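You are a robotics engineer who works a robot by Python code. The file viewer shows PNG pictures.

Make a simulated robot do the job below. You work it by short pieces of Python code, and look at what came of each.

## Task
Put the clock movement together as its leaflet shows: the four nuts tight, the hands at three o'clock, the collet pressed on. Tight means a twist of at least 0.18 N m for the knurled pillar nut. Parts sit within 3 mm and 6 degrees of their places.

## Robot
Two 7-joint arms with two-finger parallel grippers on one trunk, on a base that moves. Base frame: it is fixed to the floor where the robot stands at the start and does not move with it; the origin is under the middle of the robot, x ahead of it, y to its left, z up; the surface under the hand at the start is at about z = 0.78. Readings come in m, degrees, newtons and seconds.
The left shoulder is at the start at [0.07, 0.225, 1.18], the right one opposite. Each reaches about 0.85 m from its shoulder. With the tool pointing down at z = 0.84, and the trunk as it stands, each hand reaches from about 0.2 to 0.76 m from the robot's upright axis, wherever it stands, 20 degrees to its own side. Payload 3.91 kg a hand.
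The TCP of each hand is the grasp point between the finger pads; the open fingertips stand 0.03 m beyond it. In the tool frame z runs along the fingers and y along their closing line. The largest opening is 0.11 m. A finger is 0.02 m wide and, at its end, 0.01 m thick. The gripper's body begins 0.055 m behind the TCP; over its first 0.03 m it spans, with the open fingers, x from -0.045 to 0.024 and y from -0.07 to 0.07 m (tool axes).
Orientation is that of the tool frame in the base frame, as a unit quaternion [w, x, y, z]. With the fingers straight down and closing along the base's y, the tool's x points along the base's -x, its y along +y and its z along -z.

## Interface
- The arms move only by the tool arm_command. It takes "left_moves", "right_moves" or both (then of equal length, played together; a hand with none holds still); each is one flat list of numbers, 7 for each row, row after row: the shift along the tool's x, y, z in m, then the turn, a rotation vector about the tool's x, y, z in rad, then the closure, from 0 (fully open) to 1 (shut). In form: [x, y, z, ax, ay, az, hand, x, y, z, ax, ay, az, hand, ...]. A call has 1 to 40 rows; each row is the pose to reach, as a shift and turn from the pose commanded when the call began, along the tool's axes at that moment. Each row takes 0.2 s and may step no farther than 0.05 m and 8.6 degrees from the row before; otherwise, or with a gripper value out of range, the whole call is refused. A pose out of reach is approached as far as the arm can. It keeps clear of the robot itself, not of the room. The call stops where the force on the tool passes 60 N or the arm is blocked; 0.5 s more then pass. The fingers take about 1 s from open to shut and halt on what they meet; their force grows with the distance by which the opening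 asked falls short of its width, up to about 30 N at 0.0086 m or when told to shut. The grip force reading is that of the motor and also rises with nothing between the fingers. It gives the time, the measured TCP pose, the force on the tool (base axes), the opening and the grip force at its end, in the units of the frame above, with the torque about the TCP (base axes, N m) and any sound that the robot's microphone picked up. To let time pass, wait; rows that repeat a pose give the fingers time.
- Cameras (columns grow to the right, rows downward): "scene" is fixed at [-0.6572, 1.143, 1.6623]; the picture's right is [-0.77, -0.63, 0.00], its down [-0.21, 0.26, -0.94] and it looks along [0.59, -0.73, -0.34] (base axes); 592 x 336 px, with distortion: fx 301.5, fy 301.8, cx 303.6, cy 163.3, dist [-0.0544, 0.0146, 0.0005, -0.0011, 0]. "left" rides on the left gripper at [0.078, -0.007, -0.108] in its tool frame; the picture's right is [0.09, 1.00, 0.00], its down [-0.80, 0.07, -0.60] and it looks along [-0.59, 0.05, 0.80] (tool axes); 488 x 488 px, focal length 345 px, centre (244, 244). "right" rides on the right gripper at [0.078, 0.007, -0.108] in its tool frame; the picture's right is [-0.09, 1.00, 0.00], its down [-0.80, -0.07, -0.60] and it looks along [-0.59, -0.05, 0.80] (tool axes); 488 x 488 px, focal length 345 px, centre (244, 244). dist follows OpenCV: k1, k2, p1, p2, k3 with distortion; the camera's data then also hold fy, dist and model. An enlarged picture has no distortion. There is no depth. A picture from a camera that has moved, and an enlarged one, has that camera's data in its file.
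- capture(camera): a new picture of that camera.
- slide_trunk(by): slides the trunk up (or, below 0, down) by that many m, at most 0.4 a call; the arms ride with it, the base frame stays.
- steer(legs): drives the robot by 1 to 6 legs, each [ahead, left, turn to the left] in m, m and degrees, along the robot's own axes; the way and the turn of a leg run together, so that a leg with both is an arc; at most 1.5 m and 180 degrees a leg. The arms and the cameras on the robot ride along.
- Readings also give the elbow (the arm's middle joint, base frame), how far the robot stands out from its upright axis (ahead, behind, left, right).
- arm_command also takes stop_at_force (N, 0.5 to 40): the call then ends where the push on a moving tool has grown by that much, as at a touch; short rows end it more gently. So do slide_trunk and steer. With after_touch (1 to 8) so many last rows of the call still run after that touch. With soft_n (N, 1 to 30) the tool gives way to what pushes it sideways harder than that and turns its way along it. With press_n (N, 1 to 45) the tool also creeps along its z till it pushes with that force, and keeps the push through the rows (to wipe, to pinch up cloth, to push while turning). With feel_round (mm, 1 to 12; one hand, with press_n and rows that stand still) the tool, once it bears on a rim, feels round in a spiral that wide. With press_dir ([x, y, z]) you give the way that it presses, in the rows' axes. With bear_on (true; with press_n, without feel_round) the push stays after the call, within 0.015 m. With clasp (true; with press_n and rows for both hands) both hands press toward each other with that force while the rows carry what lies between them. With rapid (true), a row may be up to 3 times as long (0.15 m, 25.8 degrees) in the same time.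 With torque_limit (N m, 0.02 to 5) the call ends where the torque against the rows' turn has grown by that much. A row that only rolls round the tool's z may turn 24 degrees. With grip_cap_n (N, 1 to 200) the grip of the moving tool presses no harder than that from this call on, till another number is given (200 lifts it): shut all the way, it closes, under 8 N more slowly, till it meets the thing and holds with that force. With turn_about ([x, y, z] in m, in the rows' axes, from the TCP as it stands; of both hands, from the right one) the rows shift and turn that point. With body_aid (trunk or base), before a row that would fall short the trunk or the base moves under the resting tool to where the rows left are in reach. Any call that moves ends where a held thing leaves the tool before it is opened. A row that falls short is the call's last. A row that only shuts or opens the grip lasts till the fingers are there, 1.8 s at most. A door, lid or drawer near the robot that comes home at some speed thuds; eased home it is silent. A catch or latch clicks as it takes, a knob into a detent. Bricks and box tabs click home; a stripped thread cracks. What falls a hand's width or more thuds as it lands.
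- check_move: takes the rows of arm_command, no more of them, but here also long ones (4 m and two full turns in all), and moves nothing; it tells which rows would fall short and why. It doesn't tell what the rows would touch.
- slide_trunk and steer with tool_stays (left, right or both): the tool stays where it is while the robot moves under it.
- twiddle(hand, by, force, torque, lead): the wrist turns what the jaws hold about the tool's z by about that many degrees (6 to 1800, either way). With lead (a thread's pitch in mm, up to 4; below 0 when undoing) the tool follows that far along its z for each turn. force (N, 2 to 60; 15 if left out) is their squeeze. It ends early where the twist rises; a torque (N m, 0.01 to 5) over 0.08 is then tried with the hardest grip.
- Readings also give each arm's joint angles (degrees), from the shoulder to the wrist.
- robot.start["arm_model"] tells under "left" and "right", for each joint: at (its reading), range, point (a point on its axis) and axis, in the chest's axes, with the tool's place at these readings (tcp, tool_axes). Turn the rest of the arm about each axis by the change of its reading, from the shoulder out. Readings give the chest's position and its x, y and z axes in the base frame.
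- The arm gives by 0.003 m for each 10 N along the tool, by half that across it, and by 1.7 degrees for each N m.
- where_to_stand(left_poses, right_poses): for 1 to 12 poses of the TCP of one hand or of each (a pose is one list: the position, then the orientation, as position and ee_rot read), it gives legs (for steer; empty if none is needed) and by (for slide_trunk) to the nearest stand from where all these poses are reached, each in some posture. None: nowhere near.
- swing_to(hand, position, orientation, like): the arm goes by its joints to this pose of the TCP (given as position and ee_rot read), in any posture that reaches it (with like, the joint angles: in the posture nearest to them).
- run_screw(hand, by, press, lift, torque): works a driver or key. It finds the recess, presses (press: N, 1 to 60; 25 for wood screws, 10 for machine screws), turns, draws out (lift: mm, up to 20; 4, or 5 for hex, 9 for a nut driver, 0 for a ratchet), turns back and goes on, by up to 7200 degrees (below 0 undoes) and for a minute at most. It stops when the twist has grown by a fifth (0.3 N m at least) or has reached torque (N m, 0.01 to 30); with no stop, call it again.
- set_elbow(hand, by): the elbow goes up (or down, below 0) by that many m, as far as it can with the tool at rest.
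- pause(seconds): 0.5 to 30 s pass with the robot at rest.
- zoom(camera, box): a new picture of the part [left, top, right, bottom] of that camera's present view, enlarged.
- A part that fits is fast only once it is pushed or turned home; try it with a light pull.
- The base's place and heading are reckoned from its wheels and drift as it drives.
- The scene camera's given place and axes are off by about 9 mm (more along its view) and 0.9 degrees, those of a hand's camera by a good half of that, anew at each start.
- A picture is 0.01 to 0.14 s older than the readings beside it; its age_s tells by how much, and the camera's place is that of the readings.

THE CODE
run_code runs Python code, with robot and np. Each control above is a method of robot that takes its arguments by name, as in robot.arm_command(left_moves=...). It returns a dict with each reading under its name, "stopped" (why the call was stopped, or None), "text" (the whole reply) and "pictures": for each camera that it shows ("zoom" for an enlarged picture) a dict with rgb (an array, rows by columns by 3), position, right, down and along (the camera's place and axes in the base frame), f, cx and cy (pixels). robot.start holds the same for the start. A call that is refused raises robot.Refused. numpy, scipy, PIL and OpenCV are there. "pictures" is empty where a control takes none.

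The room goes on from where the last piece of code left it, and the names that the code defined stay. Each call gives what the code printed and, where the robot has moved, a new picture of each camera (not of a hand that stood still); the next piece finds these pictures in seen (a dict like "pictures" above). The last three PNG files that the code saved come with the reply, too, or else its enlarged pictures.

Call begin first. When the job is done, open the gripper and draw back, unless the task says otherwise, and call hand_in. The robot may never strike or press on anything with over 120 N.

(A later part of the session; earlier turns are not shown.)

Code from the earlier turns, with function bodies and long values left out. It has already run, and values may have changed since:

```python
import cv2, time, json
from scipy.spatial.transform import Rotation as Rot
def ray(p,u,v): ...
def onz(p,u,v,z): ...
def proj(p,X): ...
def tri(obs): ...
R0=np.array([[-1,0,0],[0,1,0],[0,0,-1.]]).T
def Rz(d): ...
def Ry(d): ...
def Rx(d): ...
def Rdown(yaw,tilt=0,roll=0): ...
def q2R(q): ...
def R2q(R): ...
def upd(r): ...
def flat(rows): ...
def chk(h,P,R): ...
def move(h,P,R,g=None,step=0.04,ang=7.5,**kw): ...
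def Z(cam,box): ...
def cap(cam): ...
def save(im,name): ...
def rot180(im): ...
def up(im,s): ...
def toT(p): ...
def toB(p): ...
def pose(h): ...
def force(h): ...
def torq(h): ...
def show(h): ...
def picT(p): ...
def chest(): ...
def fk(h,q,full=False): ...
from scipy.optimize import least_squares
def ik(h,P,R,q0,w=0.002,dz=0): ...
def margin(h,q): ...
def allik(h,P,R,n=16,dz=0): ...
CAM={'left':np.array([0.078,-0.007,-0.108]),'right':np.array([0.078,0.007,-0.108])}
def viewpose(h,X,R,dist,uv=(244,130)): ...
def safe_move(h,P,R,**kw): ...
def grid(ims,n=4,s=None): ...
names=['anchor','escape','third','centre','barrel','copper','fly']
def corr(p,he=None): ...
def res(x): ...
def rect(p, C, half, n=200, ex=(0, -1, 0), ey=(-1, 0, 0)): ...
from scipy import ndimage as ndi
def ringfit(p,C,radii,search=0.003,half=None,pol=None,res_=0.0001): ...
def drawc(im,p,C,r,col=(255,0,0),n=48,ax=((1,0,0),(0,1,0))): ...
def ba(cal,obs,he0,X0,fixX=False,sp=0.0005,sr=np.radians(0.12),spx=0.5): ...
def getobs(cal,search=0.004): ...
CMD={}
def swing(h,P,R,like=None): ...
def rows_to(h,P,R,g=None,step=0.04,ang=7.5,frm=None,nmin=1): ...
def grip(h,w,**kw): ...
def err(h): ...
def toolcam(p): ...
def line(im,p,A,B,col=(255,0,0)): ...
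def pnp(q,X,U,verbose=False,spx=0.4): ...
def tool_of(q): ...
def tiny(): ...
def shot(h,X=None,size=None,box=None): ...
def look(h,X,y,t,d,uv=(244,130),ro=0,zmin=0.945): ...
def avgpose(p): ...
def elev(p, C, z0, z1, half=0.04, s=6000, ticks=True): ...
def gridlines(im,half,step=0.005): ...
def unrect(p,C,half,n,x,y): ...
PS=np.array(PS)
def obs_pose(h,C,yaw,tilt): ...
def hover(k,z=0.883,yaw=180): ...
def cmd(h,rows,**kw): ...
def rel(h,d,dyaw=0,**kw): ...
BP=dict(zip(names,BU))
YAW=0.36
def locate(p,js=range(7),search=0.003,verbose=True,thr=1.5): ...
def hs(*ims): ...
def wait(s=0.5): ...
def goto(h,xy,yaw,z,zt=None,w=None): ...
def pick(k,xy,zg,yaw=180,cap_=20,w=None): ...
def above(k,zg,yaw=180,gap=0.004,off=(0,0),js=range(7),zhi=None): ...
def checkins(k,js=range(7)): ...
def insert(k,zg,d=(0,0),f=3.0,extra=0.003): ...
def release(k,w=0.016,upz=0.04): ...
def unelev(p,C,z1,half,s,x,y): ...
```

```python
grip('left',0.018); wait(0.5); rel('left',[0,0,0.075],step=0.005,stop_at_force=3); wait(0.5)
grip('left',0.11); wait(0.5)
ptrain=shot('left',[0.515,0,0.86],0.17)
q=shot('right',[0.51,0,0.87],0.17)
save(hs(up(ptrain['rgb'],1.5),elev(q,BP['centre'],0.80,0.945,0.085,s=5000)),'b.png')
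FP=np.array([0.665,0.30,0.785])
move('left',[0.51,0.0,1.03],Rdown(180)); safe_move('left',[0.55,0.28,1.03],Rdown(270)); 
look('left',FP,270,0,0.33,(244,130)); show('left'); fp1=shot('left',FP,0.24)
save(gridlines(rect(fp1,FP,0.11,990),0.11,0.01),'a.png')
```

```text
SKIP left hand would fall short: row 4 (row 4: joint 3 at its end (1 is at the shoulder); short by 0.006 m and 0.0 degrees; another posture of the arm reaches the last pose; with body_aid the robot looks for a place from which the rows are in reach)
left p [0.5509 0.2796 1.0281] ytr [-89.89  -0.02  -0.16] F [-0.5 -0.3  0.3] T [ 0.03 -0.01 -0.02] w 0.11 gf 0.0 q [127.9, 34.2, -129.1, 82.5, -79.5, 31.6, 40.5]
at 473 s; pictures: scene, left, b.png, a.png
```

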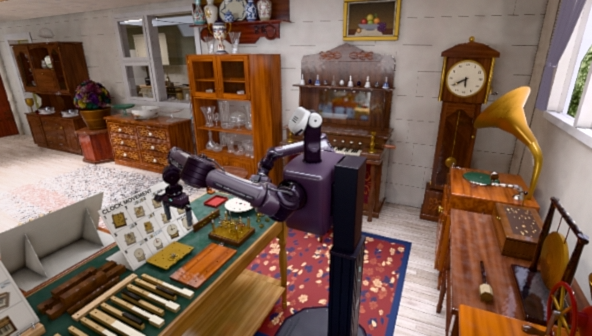

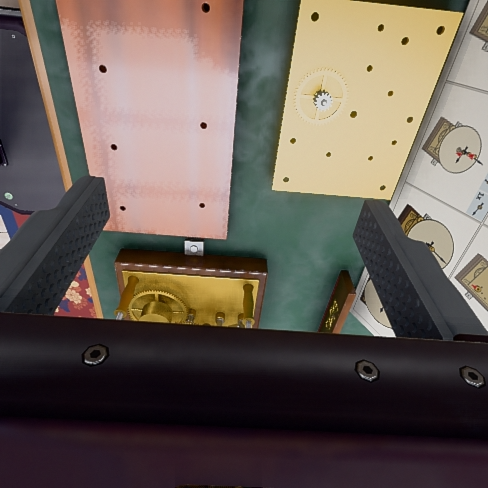

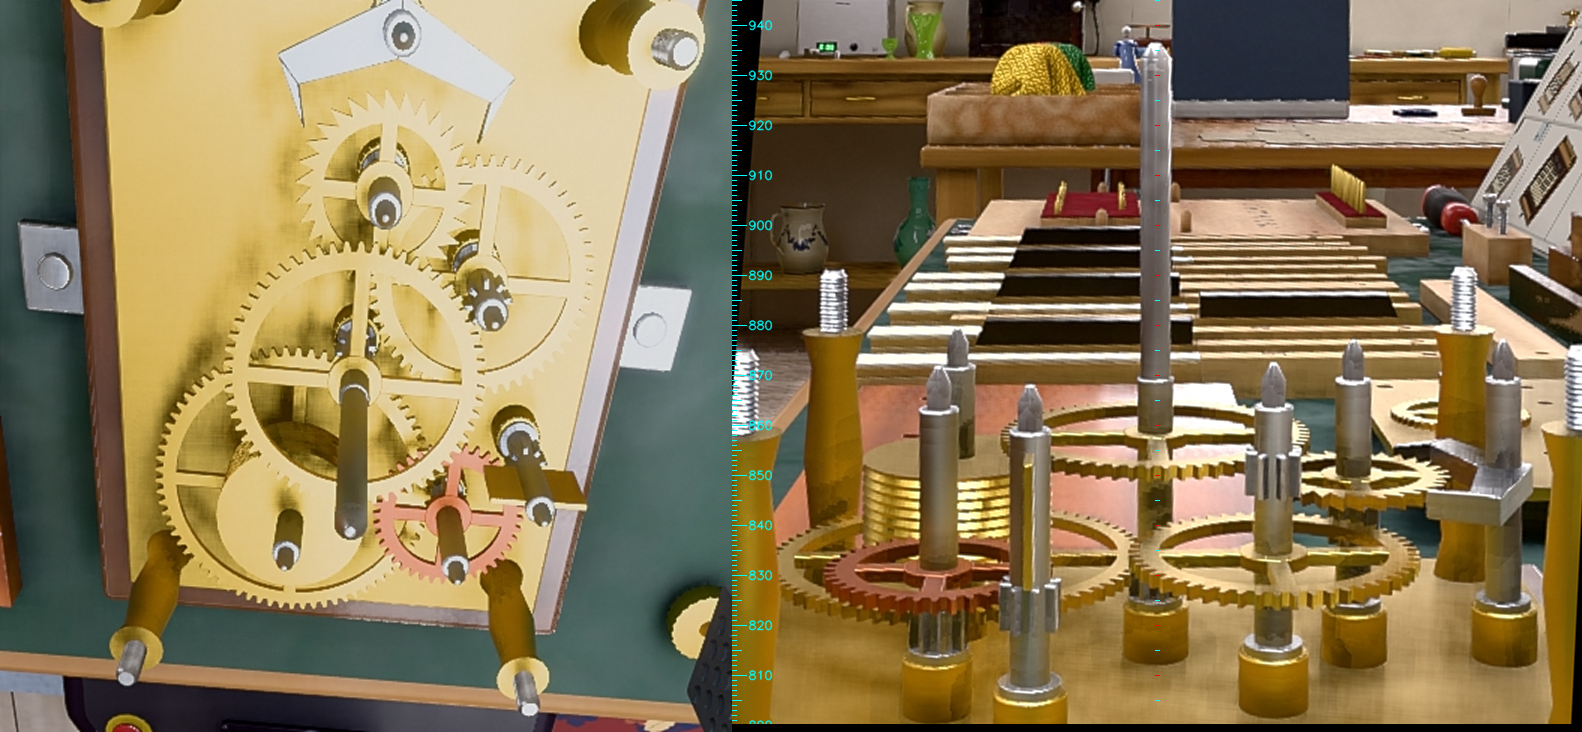

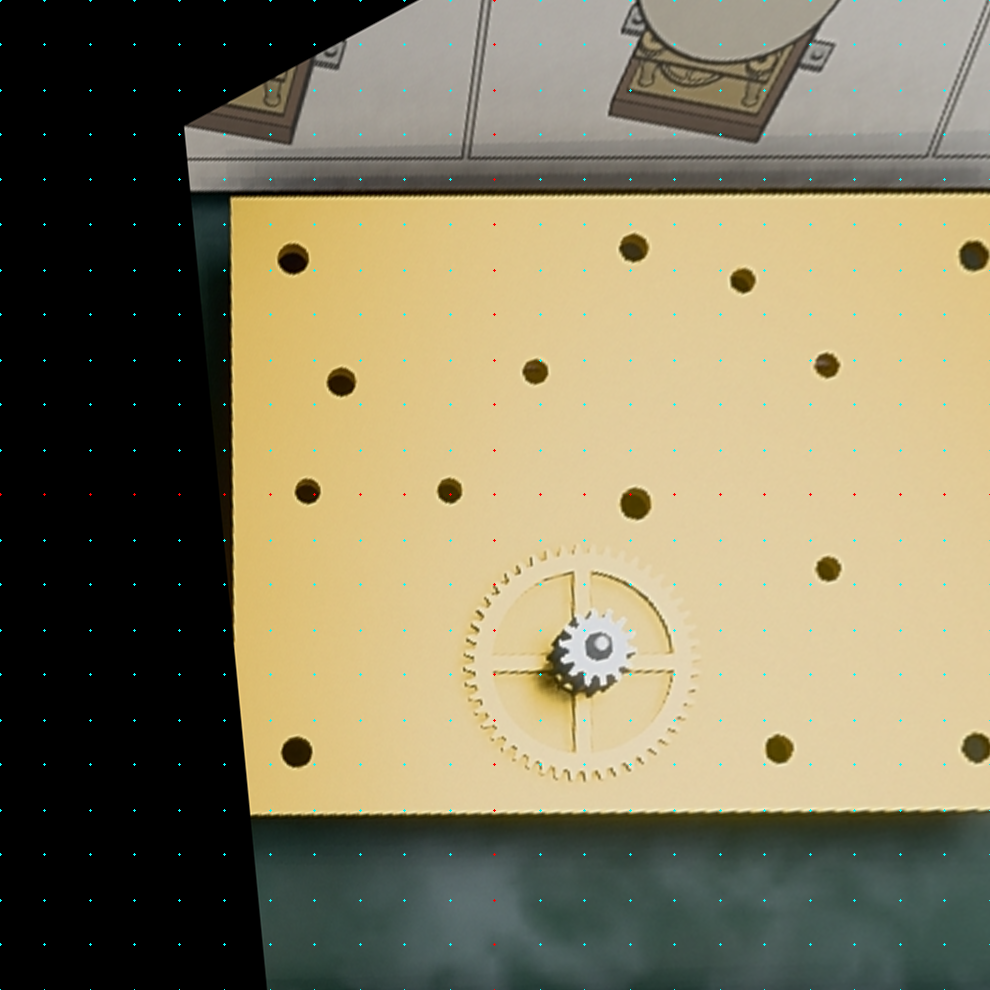

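```python
FP=np.array([0.663,0.272,0.802])
fp1=shot('left',FP,0.22)
q=shot('right',FP,0.17); save(elev(q,FP,0.765,0.85,0.085,s=5500),'b.png')
for y,t in((345,45),(335,45),(325,45),(340,35)):
    R=Rdown(y,t); P=viewpose('left',FP,R,0.30,(244,90)); print(y,t,P,P+R@CAM['left'],chk('left',P,R)[:150])
```

```text
345 45 [0.5466 0.3046 0.9414] [0.4175 0.332  0.9637] every row is in reach
335 45 [0.5541 0.3243 0.9414] [0.4317 0.3737 0.9637] every row is in reach
325 45 [0.5648 0.3425 0.9414] [0.4528 0.4123 0.9637] every row is in reach
340 35 [0.5744 0.3057 0.9603] [0.4537 0.3422 1.0051] every row is in reach
at 473 s; pictures: scene, b.png
```

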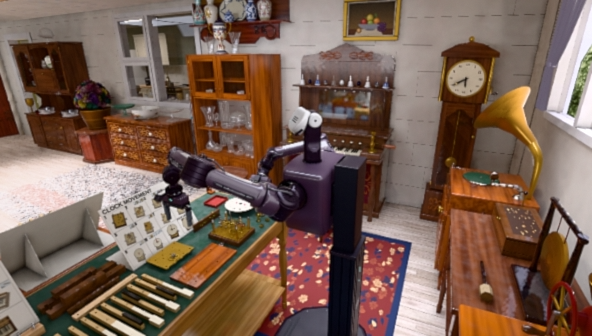

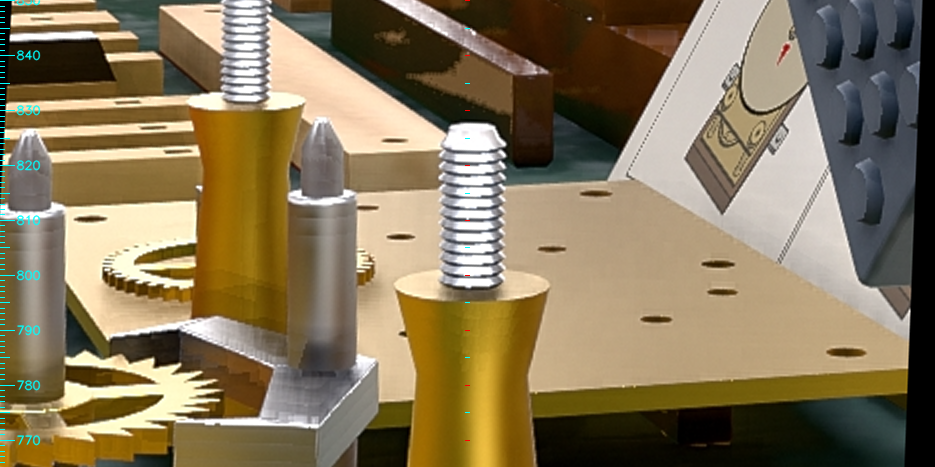

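```python
R=Rdown(345,50); P=np.array([0.42,0.33,0.915])-R@CAM['left']; print(P)
safe_move('left',[0.52,0.31,0.99],Rdown(330,25))
safe_move('left',P,R); wait(0.6); show('left')
MW=np.array([0.628,0.281,0.81])
fp2=shot('left',FP,0.2); fp3=shot('left',MW,0.07)
save(hs(rot180(fp2['rgb']),elev(fp3,MW,0.78,0.84,0.032,s=8000)),'a.png')
```

```text
[0.5505 0.3023 0.9043]
left p [0.5519 0.3017 0.9033] ytr [-15.32  49.9    0.15] F [-0.9 -0.1  0.7] T [-0.    0.02 -0.01] w 0.11 gf 0.0 q [104.4, 78.4, -125.9, 116.7, -19.6, -21.1, 97.6]
at 477 s; pictures: scene, left, a.png
```

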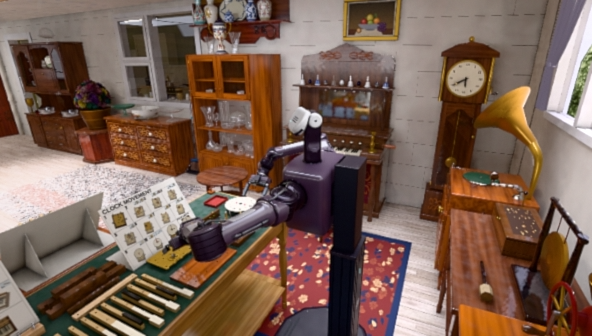

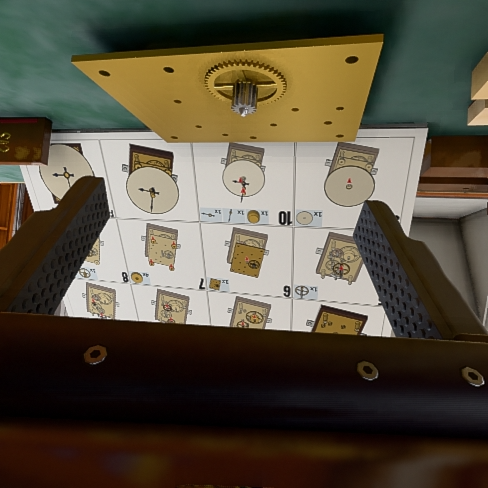

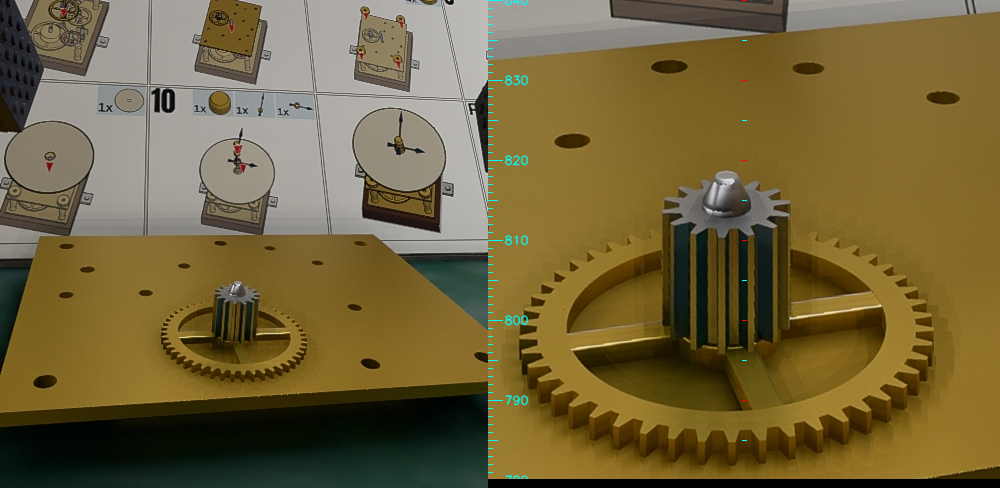

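```python
def holefit(p,C,r,search=0.004): return ringfit(p,C,[r],search,pol=[1])
zf=0.80
HL=np.array([[0.7150,0.3440],[0.7155,0.2000],[0.6110,0.3430],[0.6115,0.1990]])
save(hs(gridlines(rect(fp1,[0.663,0.272,zf],0.1,800),0.1,0.01),gridlines(rect(fp2,[0.663,0.272,zf],0.1,800),0.1,0.01)),'a.png')
```

```text
at 477 s; pictures: a.png
```

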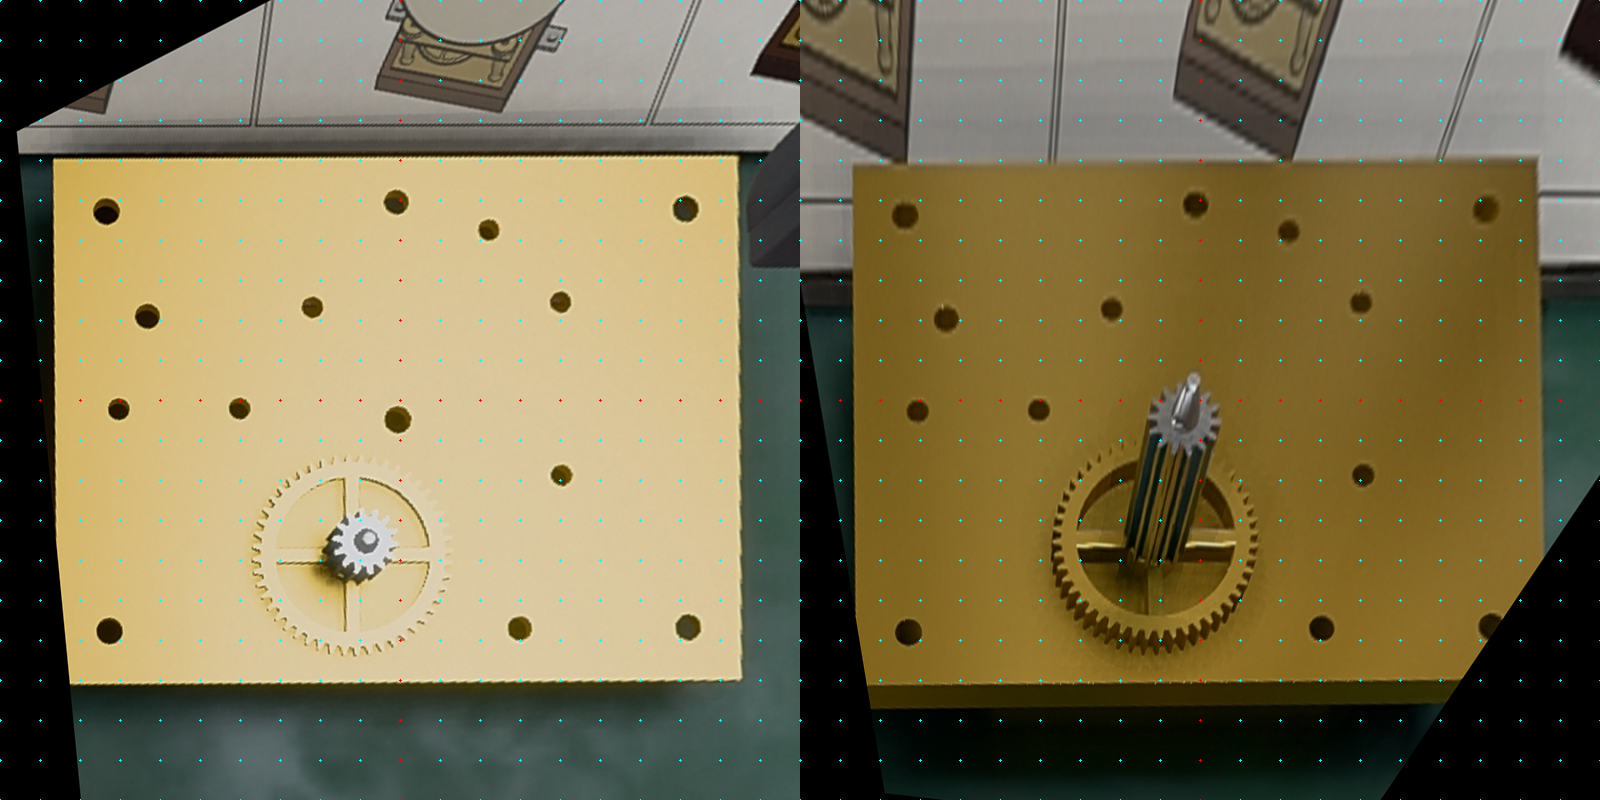

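```python
Xp,e=tri([unrect(fp1,[0.663,0.272,zf],0.1,800,367,539),unrect(fp2,[0.663,0.272,zf],0.1,800,394,378)]); print(Xp,e)
safe_move('left',[0.54,0.30,0.97],Rdown(320,20))
safe_move('left',[0.58,0.29,0.95],Rdown(250.4))
swing('left',[0.60,0.285,0.93],Rdown(250.4))
grip('left',0.028)
safe_move('left',[Xp[0],Xp[1],0.87],Rdown(250.4),step=0.015); wait(0.7); show('left')
C=np.array([Xp[0],Xp[1],Xp[2]]); p=shot('left',C,0.05); im=p['rgb'].copy(); drawc(im,p,C,0.0013); drawc(im,p,C-[0,0,0.004],0.008)
save(im,'a.png')
```

```text
[0.6232 0.2848 0.8207] [array([-0.2,  0.7]), array([ 0.8, -0.1])]
left p [0.6235 0.2847 0.8706] ytr [-109.78    0.17   -0.16] F [-0.5  0.2 -0.7] T [-0.01 -0.02  0.03] w 0.0278 gf 0.1 q [102.3, 24.3, -129.0, 56.9, -66.9, 26.8, 14.6]
at 487 s; pictures: scene, left, a.png
```

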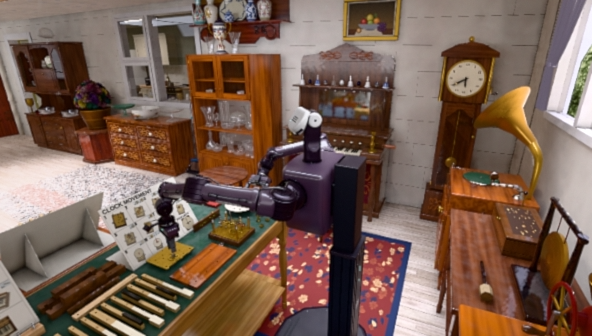

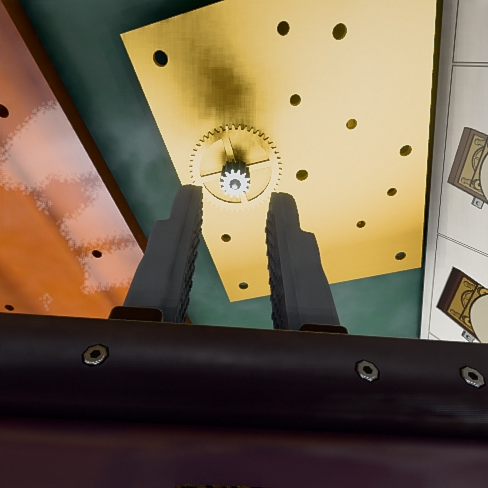

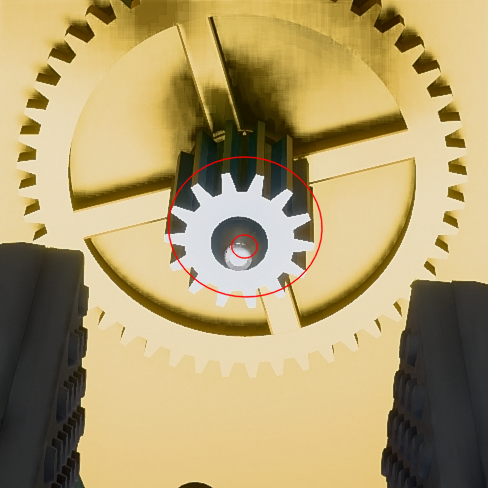

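```python
P,R=CMD['left']; move('left',P+R@[-0.0005,-0.0006,0],R)
rel('left',[0,0,-0.028],step=0.004,stop_at_force=3)
rel('left',[0,0,-0.014],step=0.001,stop_at_force=2.5); wait(0.6); show('left'); print(CMD['left'][0])
rel('left',[0,0,0.0006]); wait(0.5)
grip('left',0.0,grip_cap_n=200); wait(0.8); show('left'); zgp=CMD['left'][0].copy()
g0=shot('left',box=[60,0,440,380])
for i in range(3):
    rel('left',[0,0,0.002],step=0.001); wait(0.7); show('left')
g1=shot('left',box=[60,0,440,380])
q=shot('right',FP,0.17); save(elev(q,FP,0.765,0.85,0.085,s=5500),'b.png')
save(hs(g0['rgb'],g1['rgb']),'a.png')
```

```text
STOPPED: stopped in row 14 (left hand): the force on the tool changed by as much as was asked; the commanded pose now lies on the row's line, as far along as the tool go
left p [0.6225 0.2846 0.8322] ytr [-109.78    0.17   -0.16] F [-0.1 -0.2  0.1] T [ 0.    0.01 -0.01] w 0.0278 gf 0.2 q [96.5, 24.4, -124.7, 53.7, -66.9, 22.6, 12.5]
[0.6225 0.2845 0.8322]
left p [0.6221 0.285  0.8335] ytr [-109.78    0.32    0.01] F [ 1.7 -1.4  0. ] T [0.05 0.01 0.02] w 0.0122 gf 30.7 q [96.7, 24.7, -124.6, 54.0, -67.0, 22.6, 12.5]
left p [0.6216 0.2852 0.8335] ytr [-109.78    0.32    0.01] F [ 1.4  0.7 -2.5] T [-0.07 -0.12  0.08] w 0.0121 gf 30.3 q [96.8, 25.0, -124.4, 54.6, -67.0, 22.3, 12.7]
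left p [0.6232 0.2843 0.8354] ytr [-109.78    0.26   -0.39] F [ 0.4  1.  -6.3] T [0.07 0.12 0.06] w 0.0122 gf 30.1 q [96.9, 24.7, -124.6, 54.3, -67.5, 22.6, 12.5]
left p [0.6233 0.2849 0.8381] ytr [-109.78    0.27   -0.56] F [ 0.1  0.2 -6.8] T [0.07 0.22 0.  ] w 0.0122 gf 30.0 q [97.1, 24.5, -124.7, 54.0, -67.8, 22.9, 12.3]
at 502 s; pictures: scene, left, b.png, a.png
```

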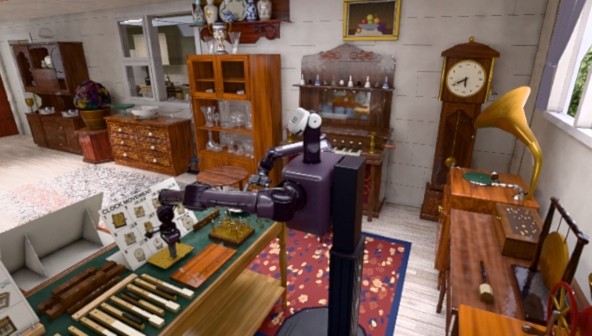

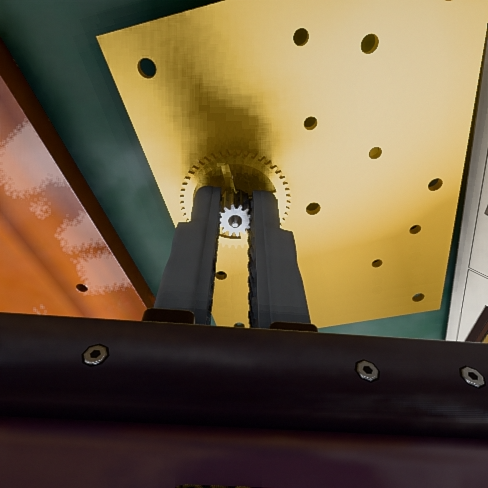

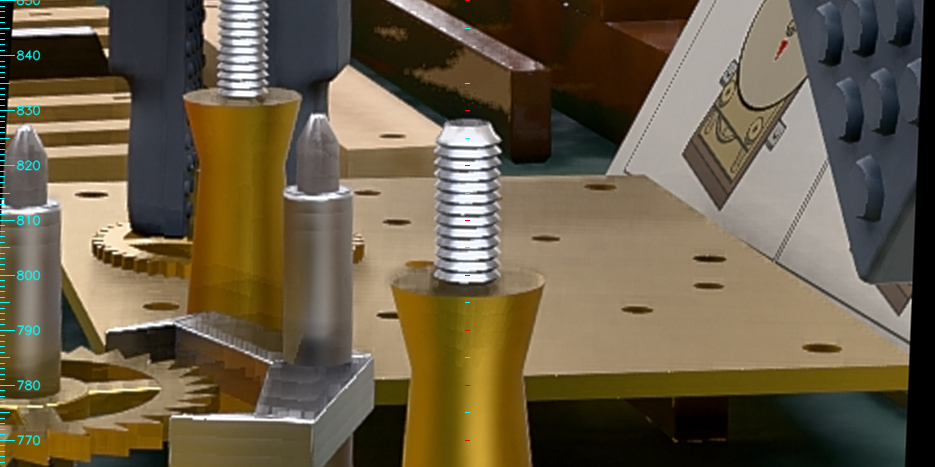

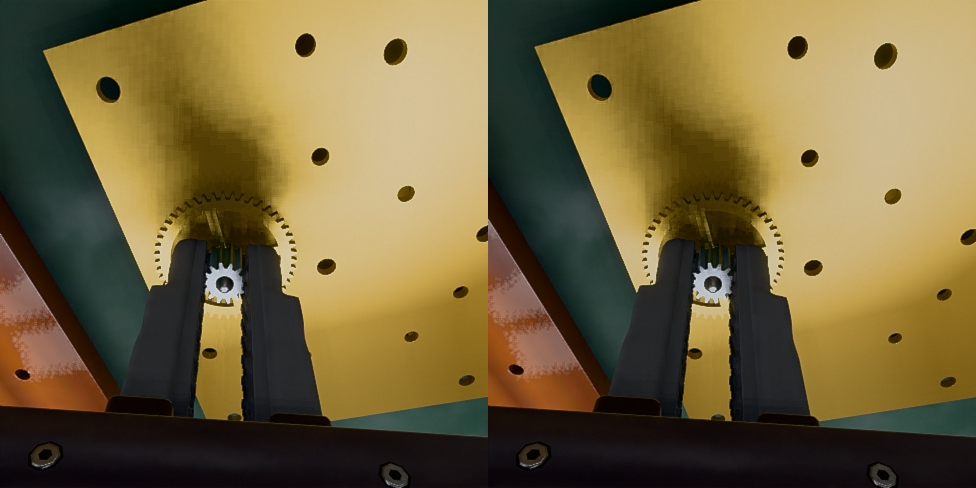

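```python
C0=(PS.mean(0)+BP['centre'])/2; C0[2]=0; print(C0)
Rm=Rz(YAW)
PH=[[a,b,0] for a in(.072,-.072) for b in(.052,-.052)]+[list(Rm.T@(BP[k]-C0)*[1,1,0]) for k in names]+[[0.0003,-0.054,0],[0.0622,-0.0259,0],[-0.030,0.0522,0]]
PH=np.array(PH); PH[7]=0; PHr=np.array([.0033]*4+[.0026]*3+[.0034]+[.0026]*3+[.003]*3); print(PH)
def holepix(p,Xw,r,Rp):
    # centre of a dark hole's upper rim, by rays from the guess
    n=121;half=0.0075; im=rect(p,Xw,half,n,ex=Rp[:,0],ey=Rp[:,1]).astype(np.float32); g=ndi.gaussian_filter(im[...,0]*0.6+im[...,1]*0.4,1.0)
    res_=2*half/n; gx=ndi.sobel(g,1)/8;gy=ndi.sobel(g,0)/8; mag=np.hypot(gx,gy)+1e-6;k=np.minimum(mag,4)/mag;gx*=k;gy*=k
    m=int(0.0035/res_); S=np.zeros((2*m+1,2*m+1))
    for t in np.linspace(0,2*np.pi,48,endpoint=False):
        c,s_=np.cos(t),np.sin(t); S+=cv2.warpAffine(gx*c+gy*s_,np.float32([[1,0,n//2+r/res_*c-m],[0,1,n//2+r/res_*s_-m]]),(2*m+1,2*m+1),flags=cv2.INTER_LINEAR|cv2.WARP_INVERSE_MAP)
    S=ndi.gaussian_filter(S,1.5)/48; j,i=np.unravel_index(S.argmax(),S.shape)
    return proj(p,Xw+Rp[:,0]*(i-m)*res_+Rp[:,1]*(j-m)*res_),S.max()
def fitplate(ps,t,Rp,thr=2.6,verbose=True):
    for it in range(2):
        ob=[]
        for p in ps:
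            for j in range(len(PH)):
                Xw=t+Rp@PH[j]; uv=proj(p,Xw)
                if uv.min()<12 or uv.max()>476: continue
                u,sc=holepix(p,Xw,PHr[j],Rp)
                if sc>thr: ob.append((p,j,u))
        f=lambda x:np.concatenate([proj(p,t+x[:3]+Rot.from_rotvec(x[3:]).as_matrix()@Rp@PH[j])-u for p,j,u in ob])
        s=least_squares(f,np.zeros(6),x_scale=1e-3,loss='soft_l1',f_scale=0.5); t=t+s.x[:3];Rp=Rot.from_rotvec(s.x[3:]).as_matrix()@Rp
    if verbose: print('plate',t,'yaw',np.degrees(np.arctan2(Rp[1,0],Rp[0,0])).round(2),'normal deg',np.degrees(Rp[:2,2]).round(2),'n',[j for _,j,_ in ob],'rms',np.sqrt(np.mean(s.fun**2)).round(2))
    return t,Rp
t0,Rp0=fitplate([fp1],np.array([0.6583,0.2725,0.8005]),Rz(90.3))
t,Rp=fitplate([g0],t0,Rp0)
t,Rp=fitplate([g1],t+[0,0,0.003],Rp)
def intool(p,t,Rp):
    P,R=p['tool']; return R.T@(t-P),R.T@Rp
tt,Rt_=intool(g1,t,Rp)
def plate_now():
    global tt,Rt_
    ps=[shot('left',box=[60,0,300,240]),shot('left',box=[248,0,488,240]),shot('left',box=[270,120,488,338])]
    P,R=ps[0]['tool']; t,Rp=fitplate(ps,P+R@tt,R@Rt_); tt,Rt_=intool(ps[0],t,Rp)
    print('   in tool',tt*1000,np.degrees(Rt_[:2,2]).round(2),np.degrees(np.arctan2(Rt_[1,0],Rt_[0,0])).round(2)); return t,Rp
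rel('left',[0,0,0.006],step=0.001); wait(0.7); show('left'); t,Rp=plate_now()
wait(5); show('left'); t,Rp=plate_now(); tiny()
```

```text
[0.5098 0.0017 0.    ]
[[ 0.072   0.052   0.    ]
 [ 0.072  -0.052   0.    ]
 [-0.072   0.052   0.    ]
 [-0.072  -0.052   0.    ]
 [ 0.0694 -0.0027  0.    ]
 [ 0.0394 -0.0028  0.    ]
 [ 0.0211 -0.0278  0.    ]
 [ 0.      0.      0.    ]
 [-0.0407  0.014   0.    ]
 [-0.0406 -0.029   0.    ]
 [-0.0228 -0.047   0.    ]
 [ 0.0003 -0.054   0.    ]
 [ 0.0622 -0.0259  0.    ]
 [-0.03    0.0522  0.    ]]
plate [0.6574 0.273  0.8022] yaw 90.37 normal deg [-0.03 -0.41] n [0, 1, 2, 3, 4, 5, 6, 7, 8, 9, 10, 11, 12, 13] rms 0.23
plate [0.6562 0.2731 0.8015] yaw 89.63 normal deg [ 0.   -0.36] n [0, 3, 4, 5, 6, 7, 9, 10, 12, 13] rms 0.26
plate [0.6557 0.2723 0.8043] yaw 88.35 normal deg [ 1.41 -0.49] n [0, 3, 4, 5, 6, 7, 9, 10, 12, 13] rms 0.33
left p [0.6234 0.2839 0.8456] ytr [-109.78   -0.      0.  ] F [ 0.5  0.4 -7.7] T [ 0.05  0.25 -0.02] w 0.0122 gf 29.9 q [98.1, 25.4, -124.0, 55.8, -68.1, 21.9, 12.8]
plate [0.6561 0.2717 0.8116] yaw 88.31 normal deg [ 0.74 -0.59] n [0, 4, 5, 6, 7, 10, 11, 12, 3, 6, 7, 9, 10, 11] rms 0.44
   in tool [-0.5508 36.0105 33.3343] [-0.29  0.91] -18.0
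left p [0.6234 0.2839 0.8456] ytr [-109.78   -0.      0.  ] F [ 0.7 -0.2 -7.7] T [0.08 0.21 0.  ] w 0.0122 gf 29.7 q [98.1, 25.4, -124.0, 55.8, -68.1, 21.9, 12.8]
plate [0.6561 0.2717 0.8116] yaw 88.26 normal deg [ 0.75 -0.54] n [0, 4, 5, 6, 7, 10, 11, 12, 3, 6, 7, 9, 10, 11] rms 0.43
   in tool [-0.5979 35.9949 33.3401] [-0.25  0.9 ] -17.95
at 510 s; pictures: scene, left, z.png
```

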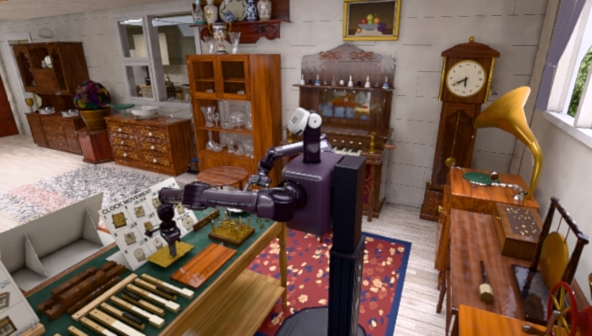

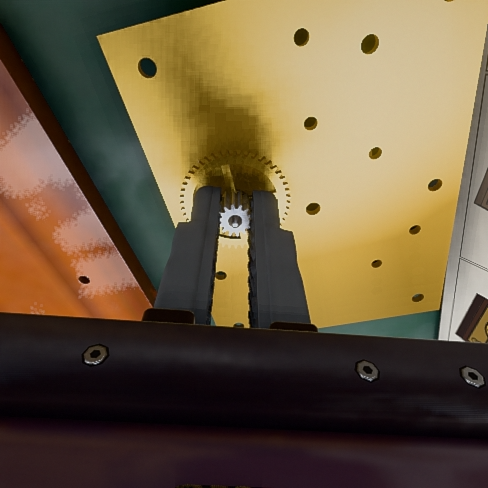

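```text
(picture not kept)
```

```python
P,R=CMD['left']
move('left',[P[0]-0.005,P[1],0.875],R,step=0.004)
print(chk('left',[0.54,0.27,0.90],R))
move('left',[0.54,0.27,0.90],R,step=0.006); wait(0.6)
rel('left',[0,0,0],dyaw=-10,ang=1.5); wait(0.7); show('left'); t,Rp=plate_now(); tiny()
```

```text
every row is in reach
left p [0.5405 0.2708 0.8997] ytr [-119.63   -0.      0.  ] F [-0.6 -0.4 -7.9] T [0.11 0.21 0.  ] w 0.0122 gf 29.8 q [109.3, 40.3, -120.4, 87.2, -73.4, 14.5, 15.7]
plate [0.5708 0.2518 0.8668] yaw 78.13 normal deg [ 0.68 -0.56] n [0, 4, 5, 6, 7, 10, 11, 12, 3, 6, 7, 9, 10, 11] rms 0.45
   in tool [-0.7619 35.9688 33.3727] [-0.12  0.89] -17.71
at 518 s; pictures: scene, left, z.png
```

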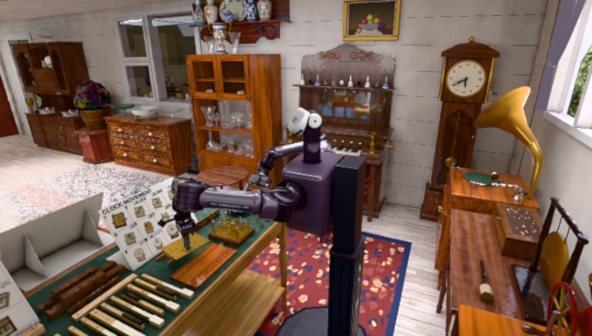

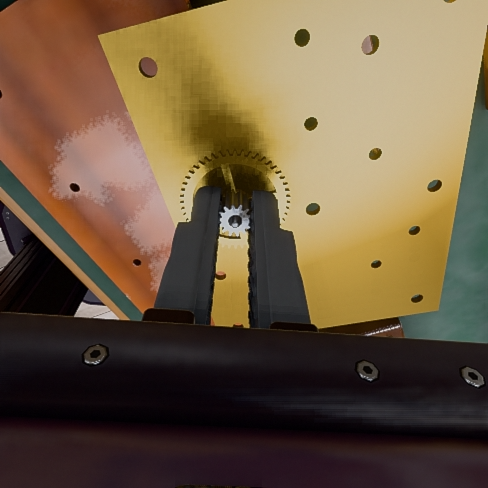

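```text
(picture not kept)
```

```python
def tool_for(t,Rp):
    R=Rp@Rt_.T; return np.asarray(t)-R@tt,R
Pd,Rd=tool_for([C0[0],C0[1],0.952],Rz(YAW)); print(Pd,Rot.from_matrix(Rd@R0.T).as_euler('ZYX',degrees=True))
move('left',[0.53,0.27,0.92],Rd,step=0.006,ang=2.5); wait(0.5)
move('left',[0.51,0.26,Pd[2]+0.005],Rd,step=0.006); wait(0.7); show('left'); t,Rp=plate_now()
Pd,Rd=tool_for([C0[0],C0[1],0.955],Rz(YAW)); print(chk('left',Pd,Rd))
move('left',Pd,Rd,step=0.008); wait(0.7); show('left'); t,Rp=plate_now()
q=shot('right',[0.51,0,0.92],0.22); save(elev(q,C0,0.85,0.98,0.11,s=5500),'a.png')
```

```text
[0.5214 0.0363 0.9848] [162.6452  -0.1166   0.8937]
left p [0.5107 0.2616 0.9884] ytr [162.82   0.32   1.04] F [-0.1 -0.7 -8.1] T [ 0.26 -0.08  0.02] w 0.0122 gf 29.5 q [125.7, 41.3, -125.3, 96.2, -77.2, 24.9, -57.8]
plate [0.498  0.2259 0.9566] yaw -0.28 normal deg [ 0.65 -0.14] n [0, 4, 5, 6, 7, 10, 11, 12, 3, 6, 7, 9, 10, 11] rms 0.46
   in tool [-1.3302 36.0309 33.5111] [0.47 0.9 ] -17.01
every row is in reach
left p [0.522  0.0354 0.9886] ytr [163.17  -0.47   1.02] F [ 0.9  1.1 -7.3] T [ 0.18 -0.08  0.  ] w 0.0122 gf 30.0 q [119.2, 8.9, -116.9, 82.9, -71.4, 30.9, -34.4]
plate [0.5096 0.0013 0.9556] yaw 0.21 normal deg [ 0.03 -0.02] n [0, 5, 6, 7, 10, 11, 3, 6, 7, 9, 10, 11] rms 0.44
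   in tool [-1.3218 35.9889 33.3442] [0.47 0.97] -16.95
at 536 s; pictures: scene, left, a.png
```

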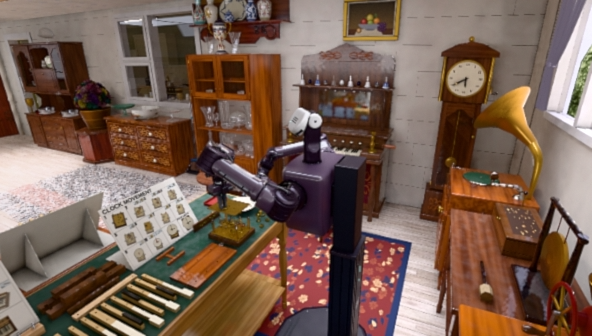

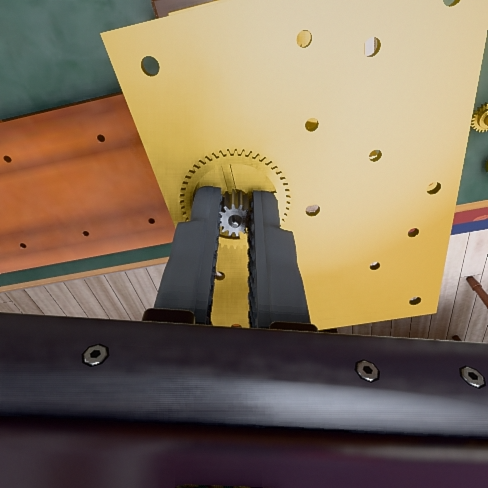

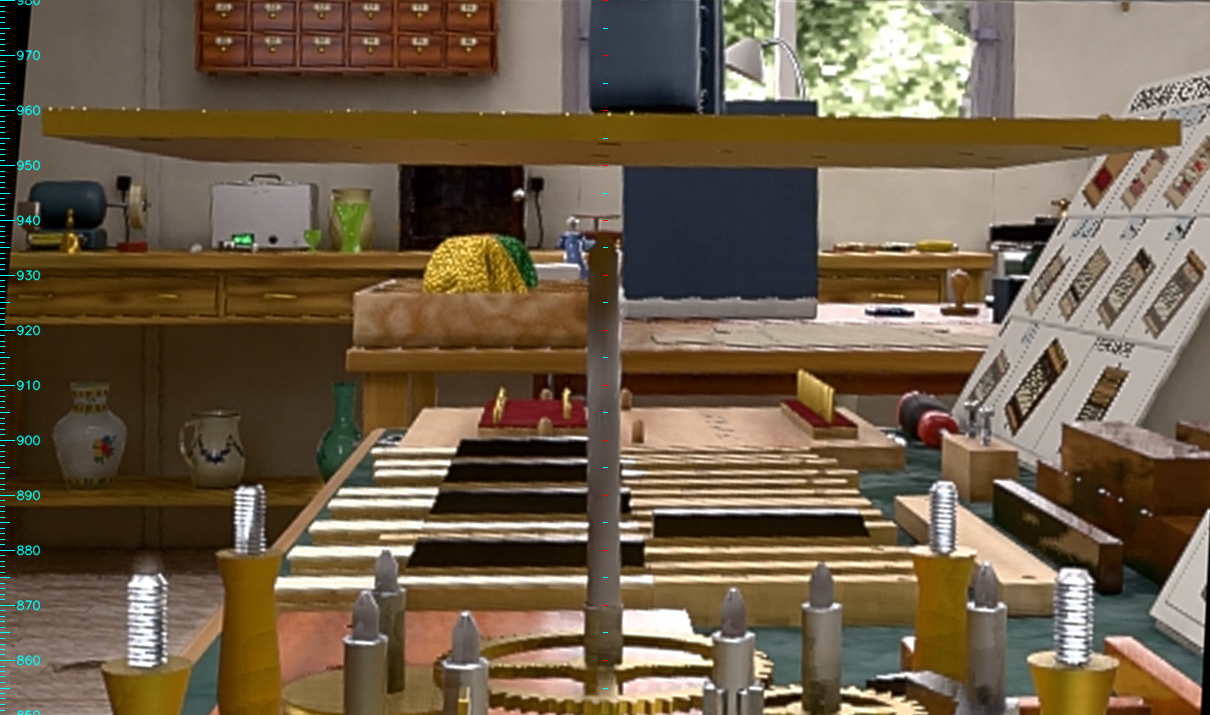

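```python
tipc=onz(ptrain,349.5/1.5,530.5/1.5,0.9358); print('tip',tipc, 'barrel tip',onz(ptrain,285/1.5,561/1.5,0.8773),'anchor',onz(ptrain,403/1.5,35/1.5,0.8773),'pillars',onz(ptrain,127/1.5,677/1.5,0.8858),onz(ptrain,529/1.5,710/1.5,0.8858),onz(ptrain,683/1.5,48/1.5,0.8858))
ADJ=Ry(-0.7)
def mplate(x,y,z,yaw,**kw):
    P,R=tool_for([x,y,z],ADJ@Rz(yaw)); return move('left',P,R,**kw)
mplate(C0[0],C0[1],0.942,YAW,step=0.002,stop_at_force=2); wait(0.8); show('left')
t,Rp=plate_now()
p=shot('left',t,0.025); q=shot('right',[0.51,0,0.935],0.06)
q2=shot('right',[0.51,0,0.92],0.22); save(elev(q2,C0,0.85,0.98,0.11,s=5500),'b.png')
save(hs(gridlines(rect(p,t,0.01,500),0.01,0.002),elev(q,C0,0.92,0.955,0.02,s=14000)),'a.png')
```

```text
tip [0.5086 0.0021 0.9358] barrel tip [0.4702 0.0153 0.8773] anchor [ 0.5786 -0.0003  0.8773] pillars [0.4378 0.053  0.8858] [ 0.4381 -0.0503  0.8858] [ 0.5821 -0.0489  0.8858]
left p [0.5203 0.037  0.9754] ytr [163.18  -1.05   1.01] F [-0.3  0.5 -7.3] T [ 0.22 -0.08 -0.01] w 0.0122 gf 29.8 q [117.8, 9.3, -117.0, 83.8, -70.1, 28.8, -33.5]
plate [0.5096 0.0012 0.9433] yaw 0.14 normal deg [-0.6   0.26] n [0, 4, 5, 6, 7, 10, 3, 6, 7, 9, 10] rms 0.37
   in tool [-1.1948 35.9202 33.1563] [0.37 0.96] -16.94
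at 539 s; pictures: scene, left, b.png, a.png
```

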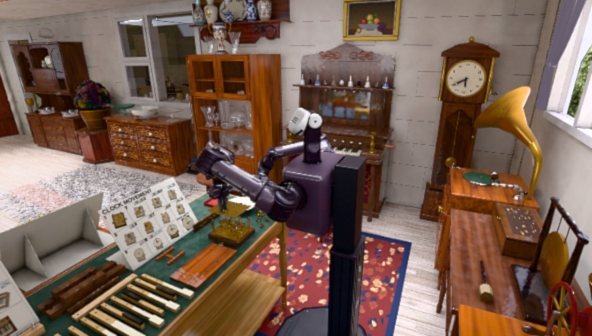

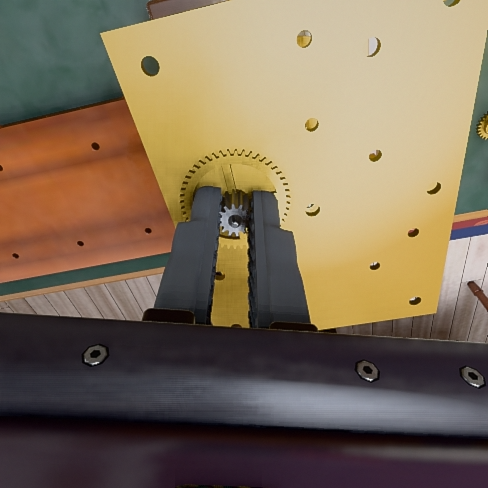

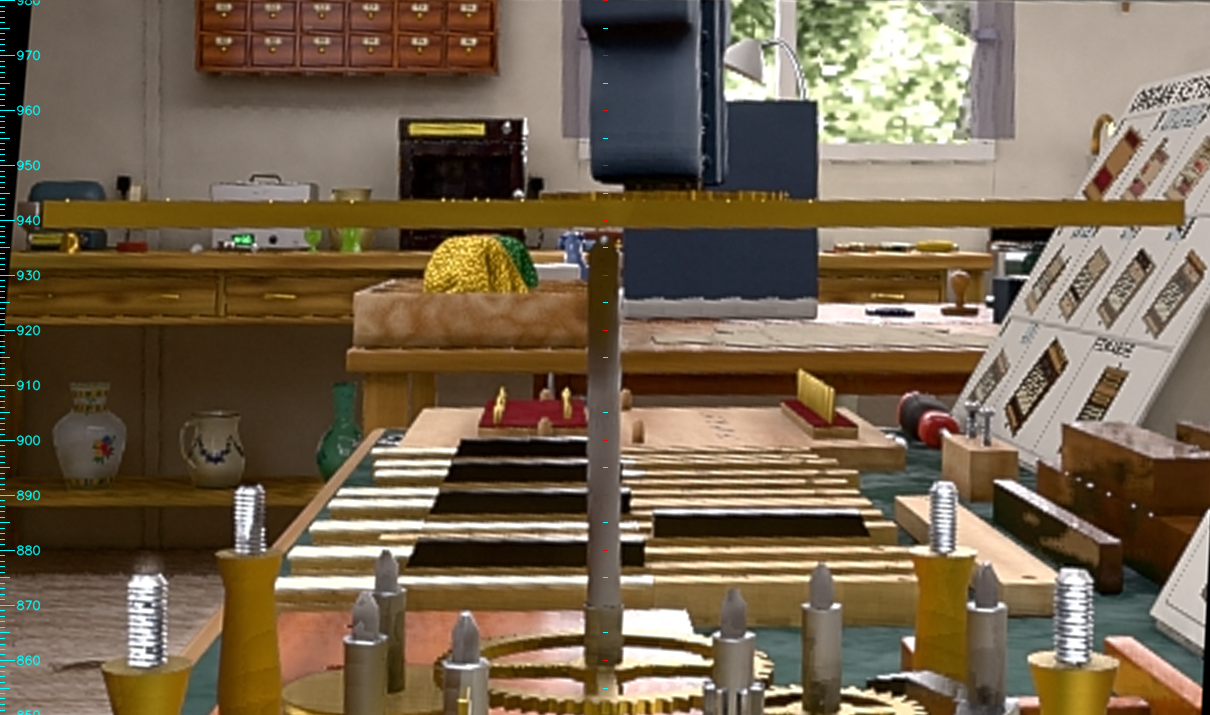

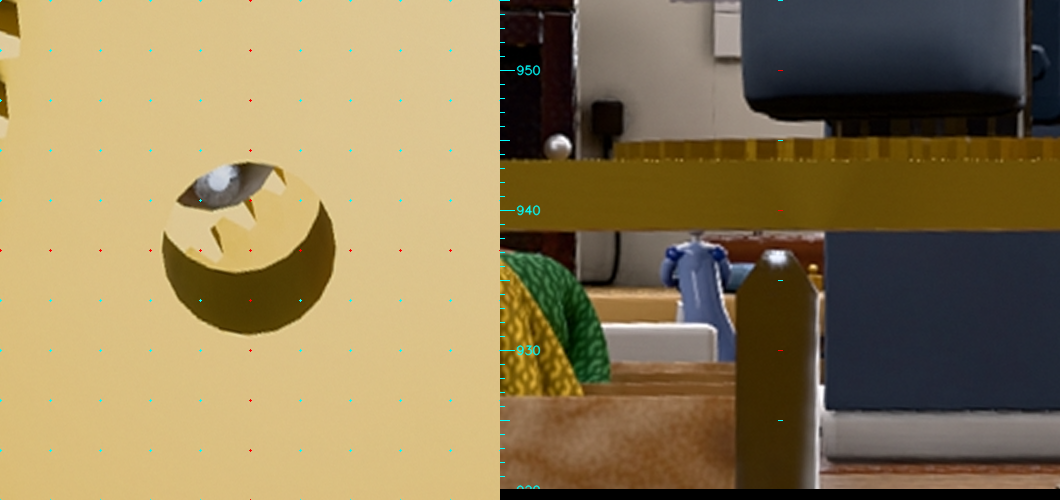

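```python
rel('left',[-0.0004,0.0002,0]); wait(0.5)
r=rel('left',[0,0,-0.012],step=0.001,stop_at_force=2); wait(0.6); show('left')
if not r['stopped']:
    r=rel('left',[0,0,-0.036],step=0.002,stop_at_force=2.5); wait(0.7); show('left')
t,Rp=plate_now()
q2=shot('right',[0.51,0,0.89],0.22); save(elev(q2,C0,0.84,0.945,0.11,s=5500),'b.png')
tiles=[]
for j in (0,1,3,7):
    X=t+Rp@PH[j]; p=shot('left',X,0.03); im=gridlines(rect(p,X,0.01,400),0.01,0.002); tiles.append(im)
save(hs(*tiles),'a.png')
```

```text
left p [0.5205 0.0361 0.9645] ytr [163.29  -0.93   1.02] F [ 1.2  0.4 -6.6] T [ 0.22 -0.07  0.  ] w 0.0122 gf 29.7 q [116.6, 9.5, -117.4, 84.2, -69.3, 27.5, -33.1]
left p [0.5203 0.0368 0.9295] ytr [163.29  -0.93   1.02] F [-0.1 -0.5 -7.6] T [ 0.24 -0.07  0.  ] w 0.0122 gf 30.0 q [112.6, 9.4, -118.6, 84.2, -66.8, 23.9, -32.5]
plate [0.5088 0.0023 0.8962] yaw 0.13 normal deg [-0.46  0.05] n [0, 4, 5, 6, 10, 11, 6, 9, 10, 11] rms 0.39
   in tool [-1.3058 35.9675 33.2176] [0.51 1.11] -16.87
at 548 s; pictures: scene, left, b.png, a.png
```

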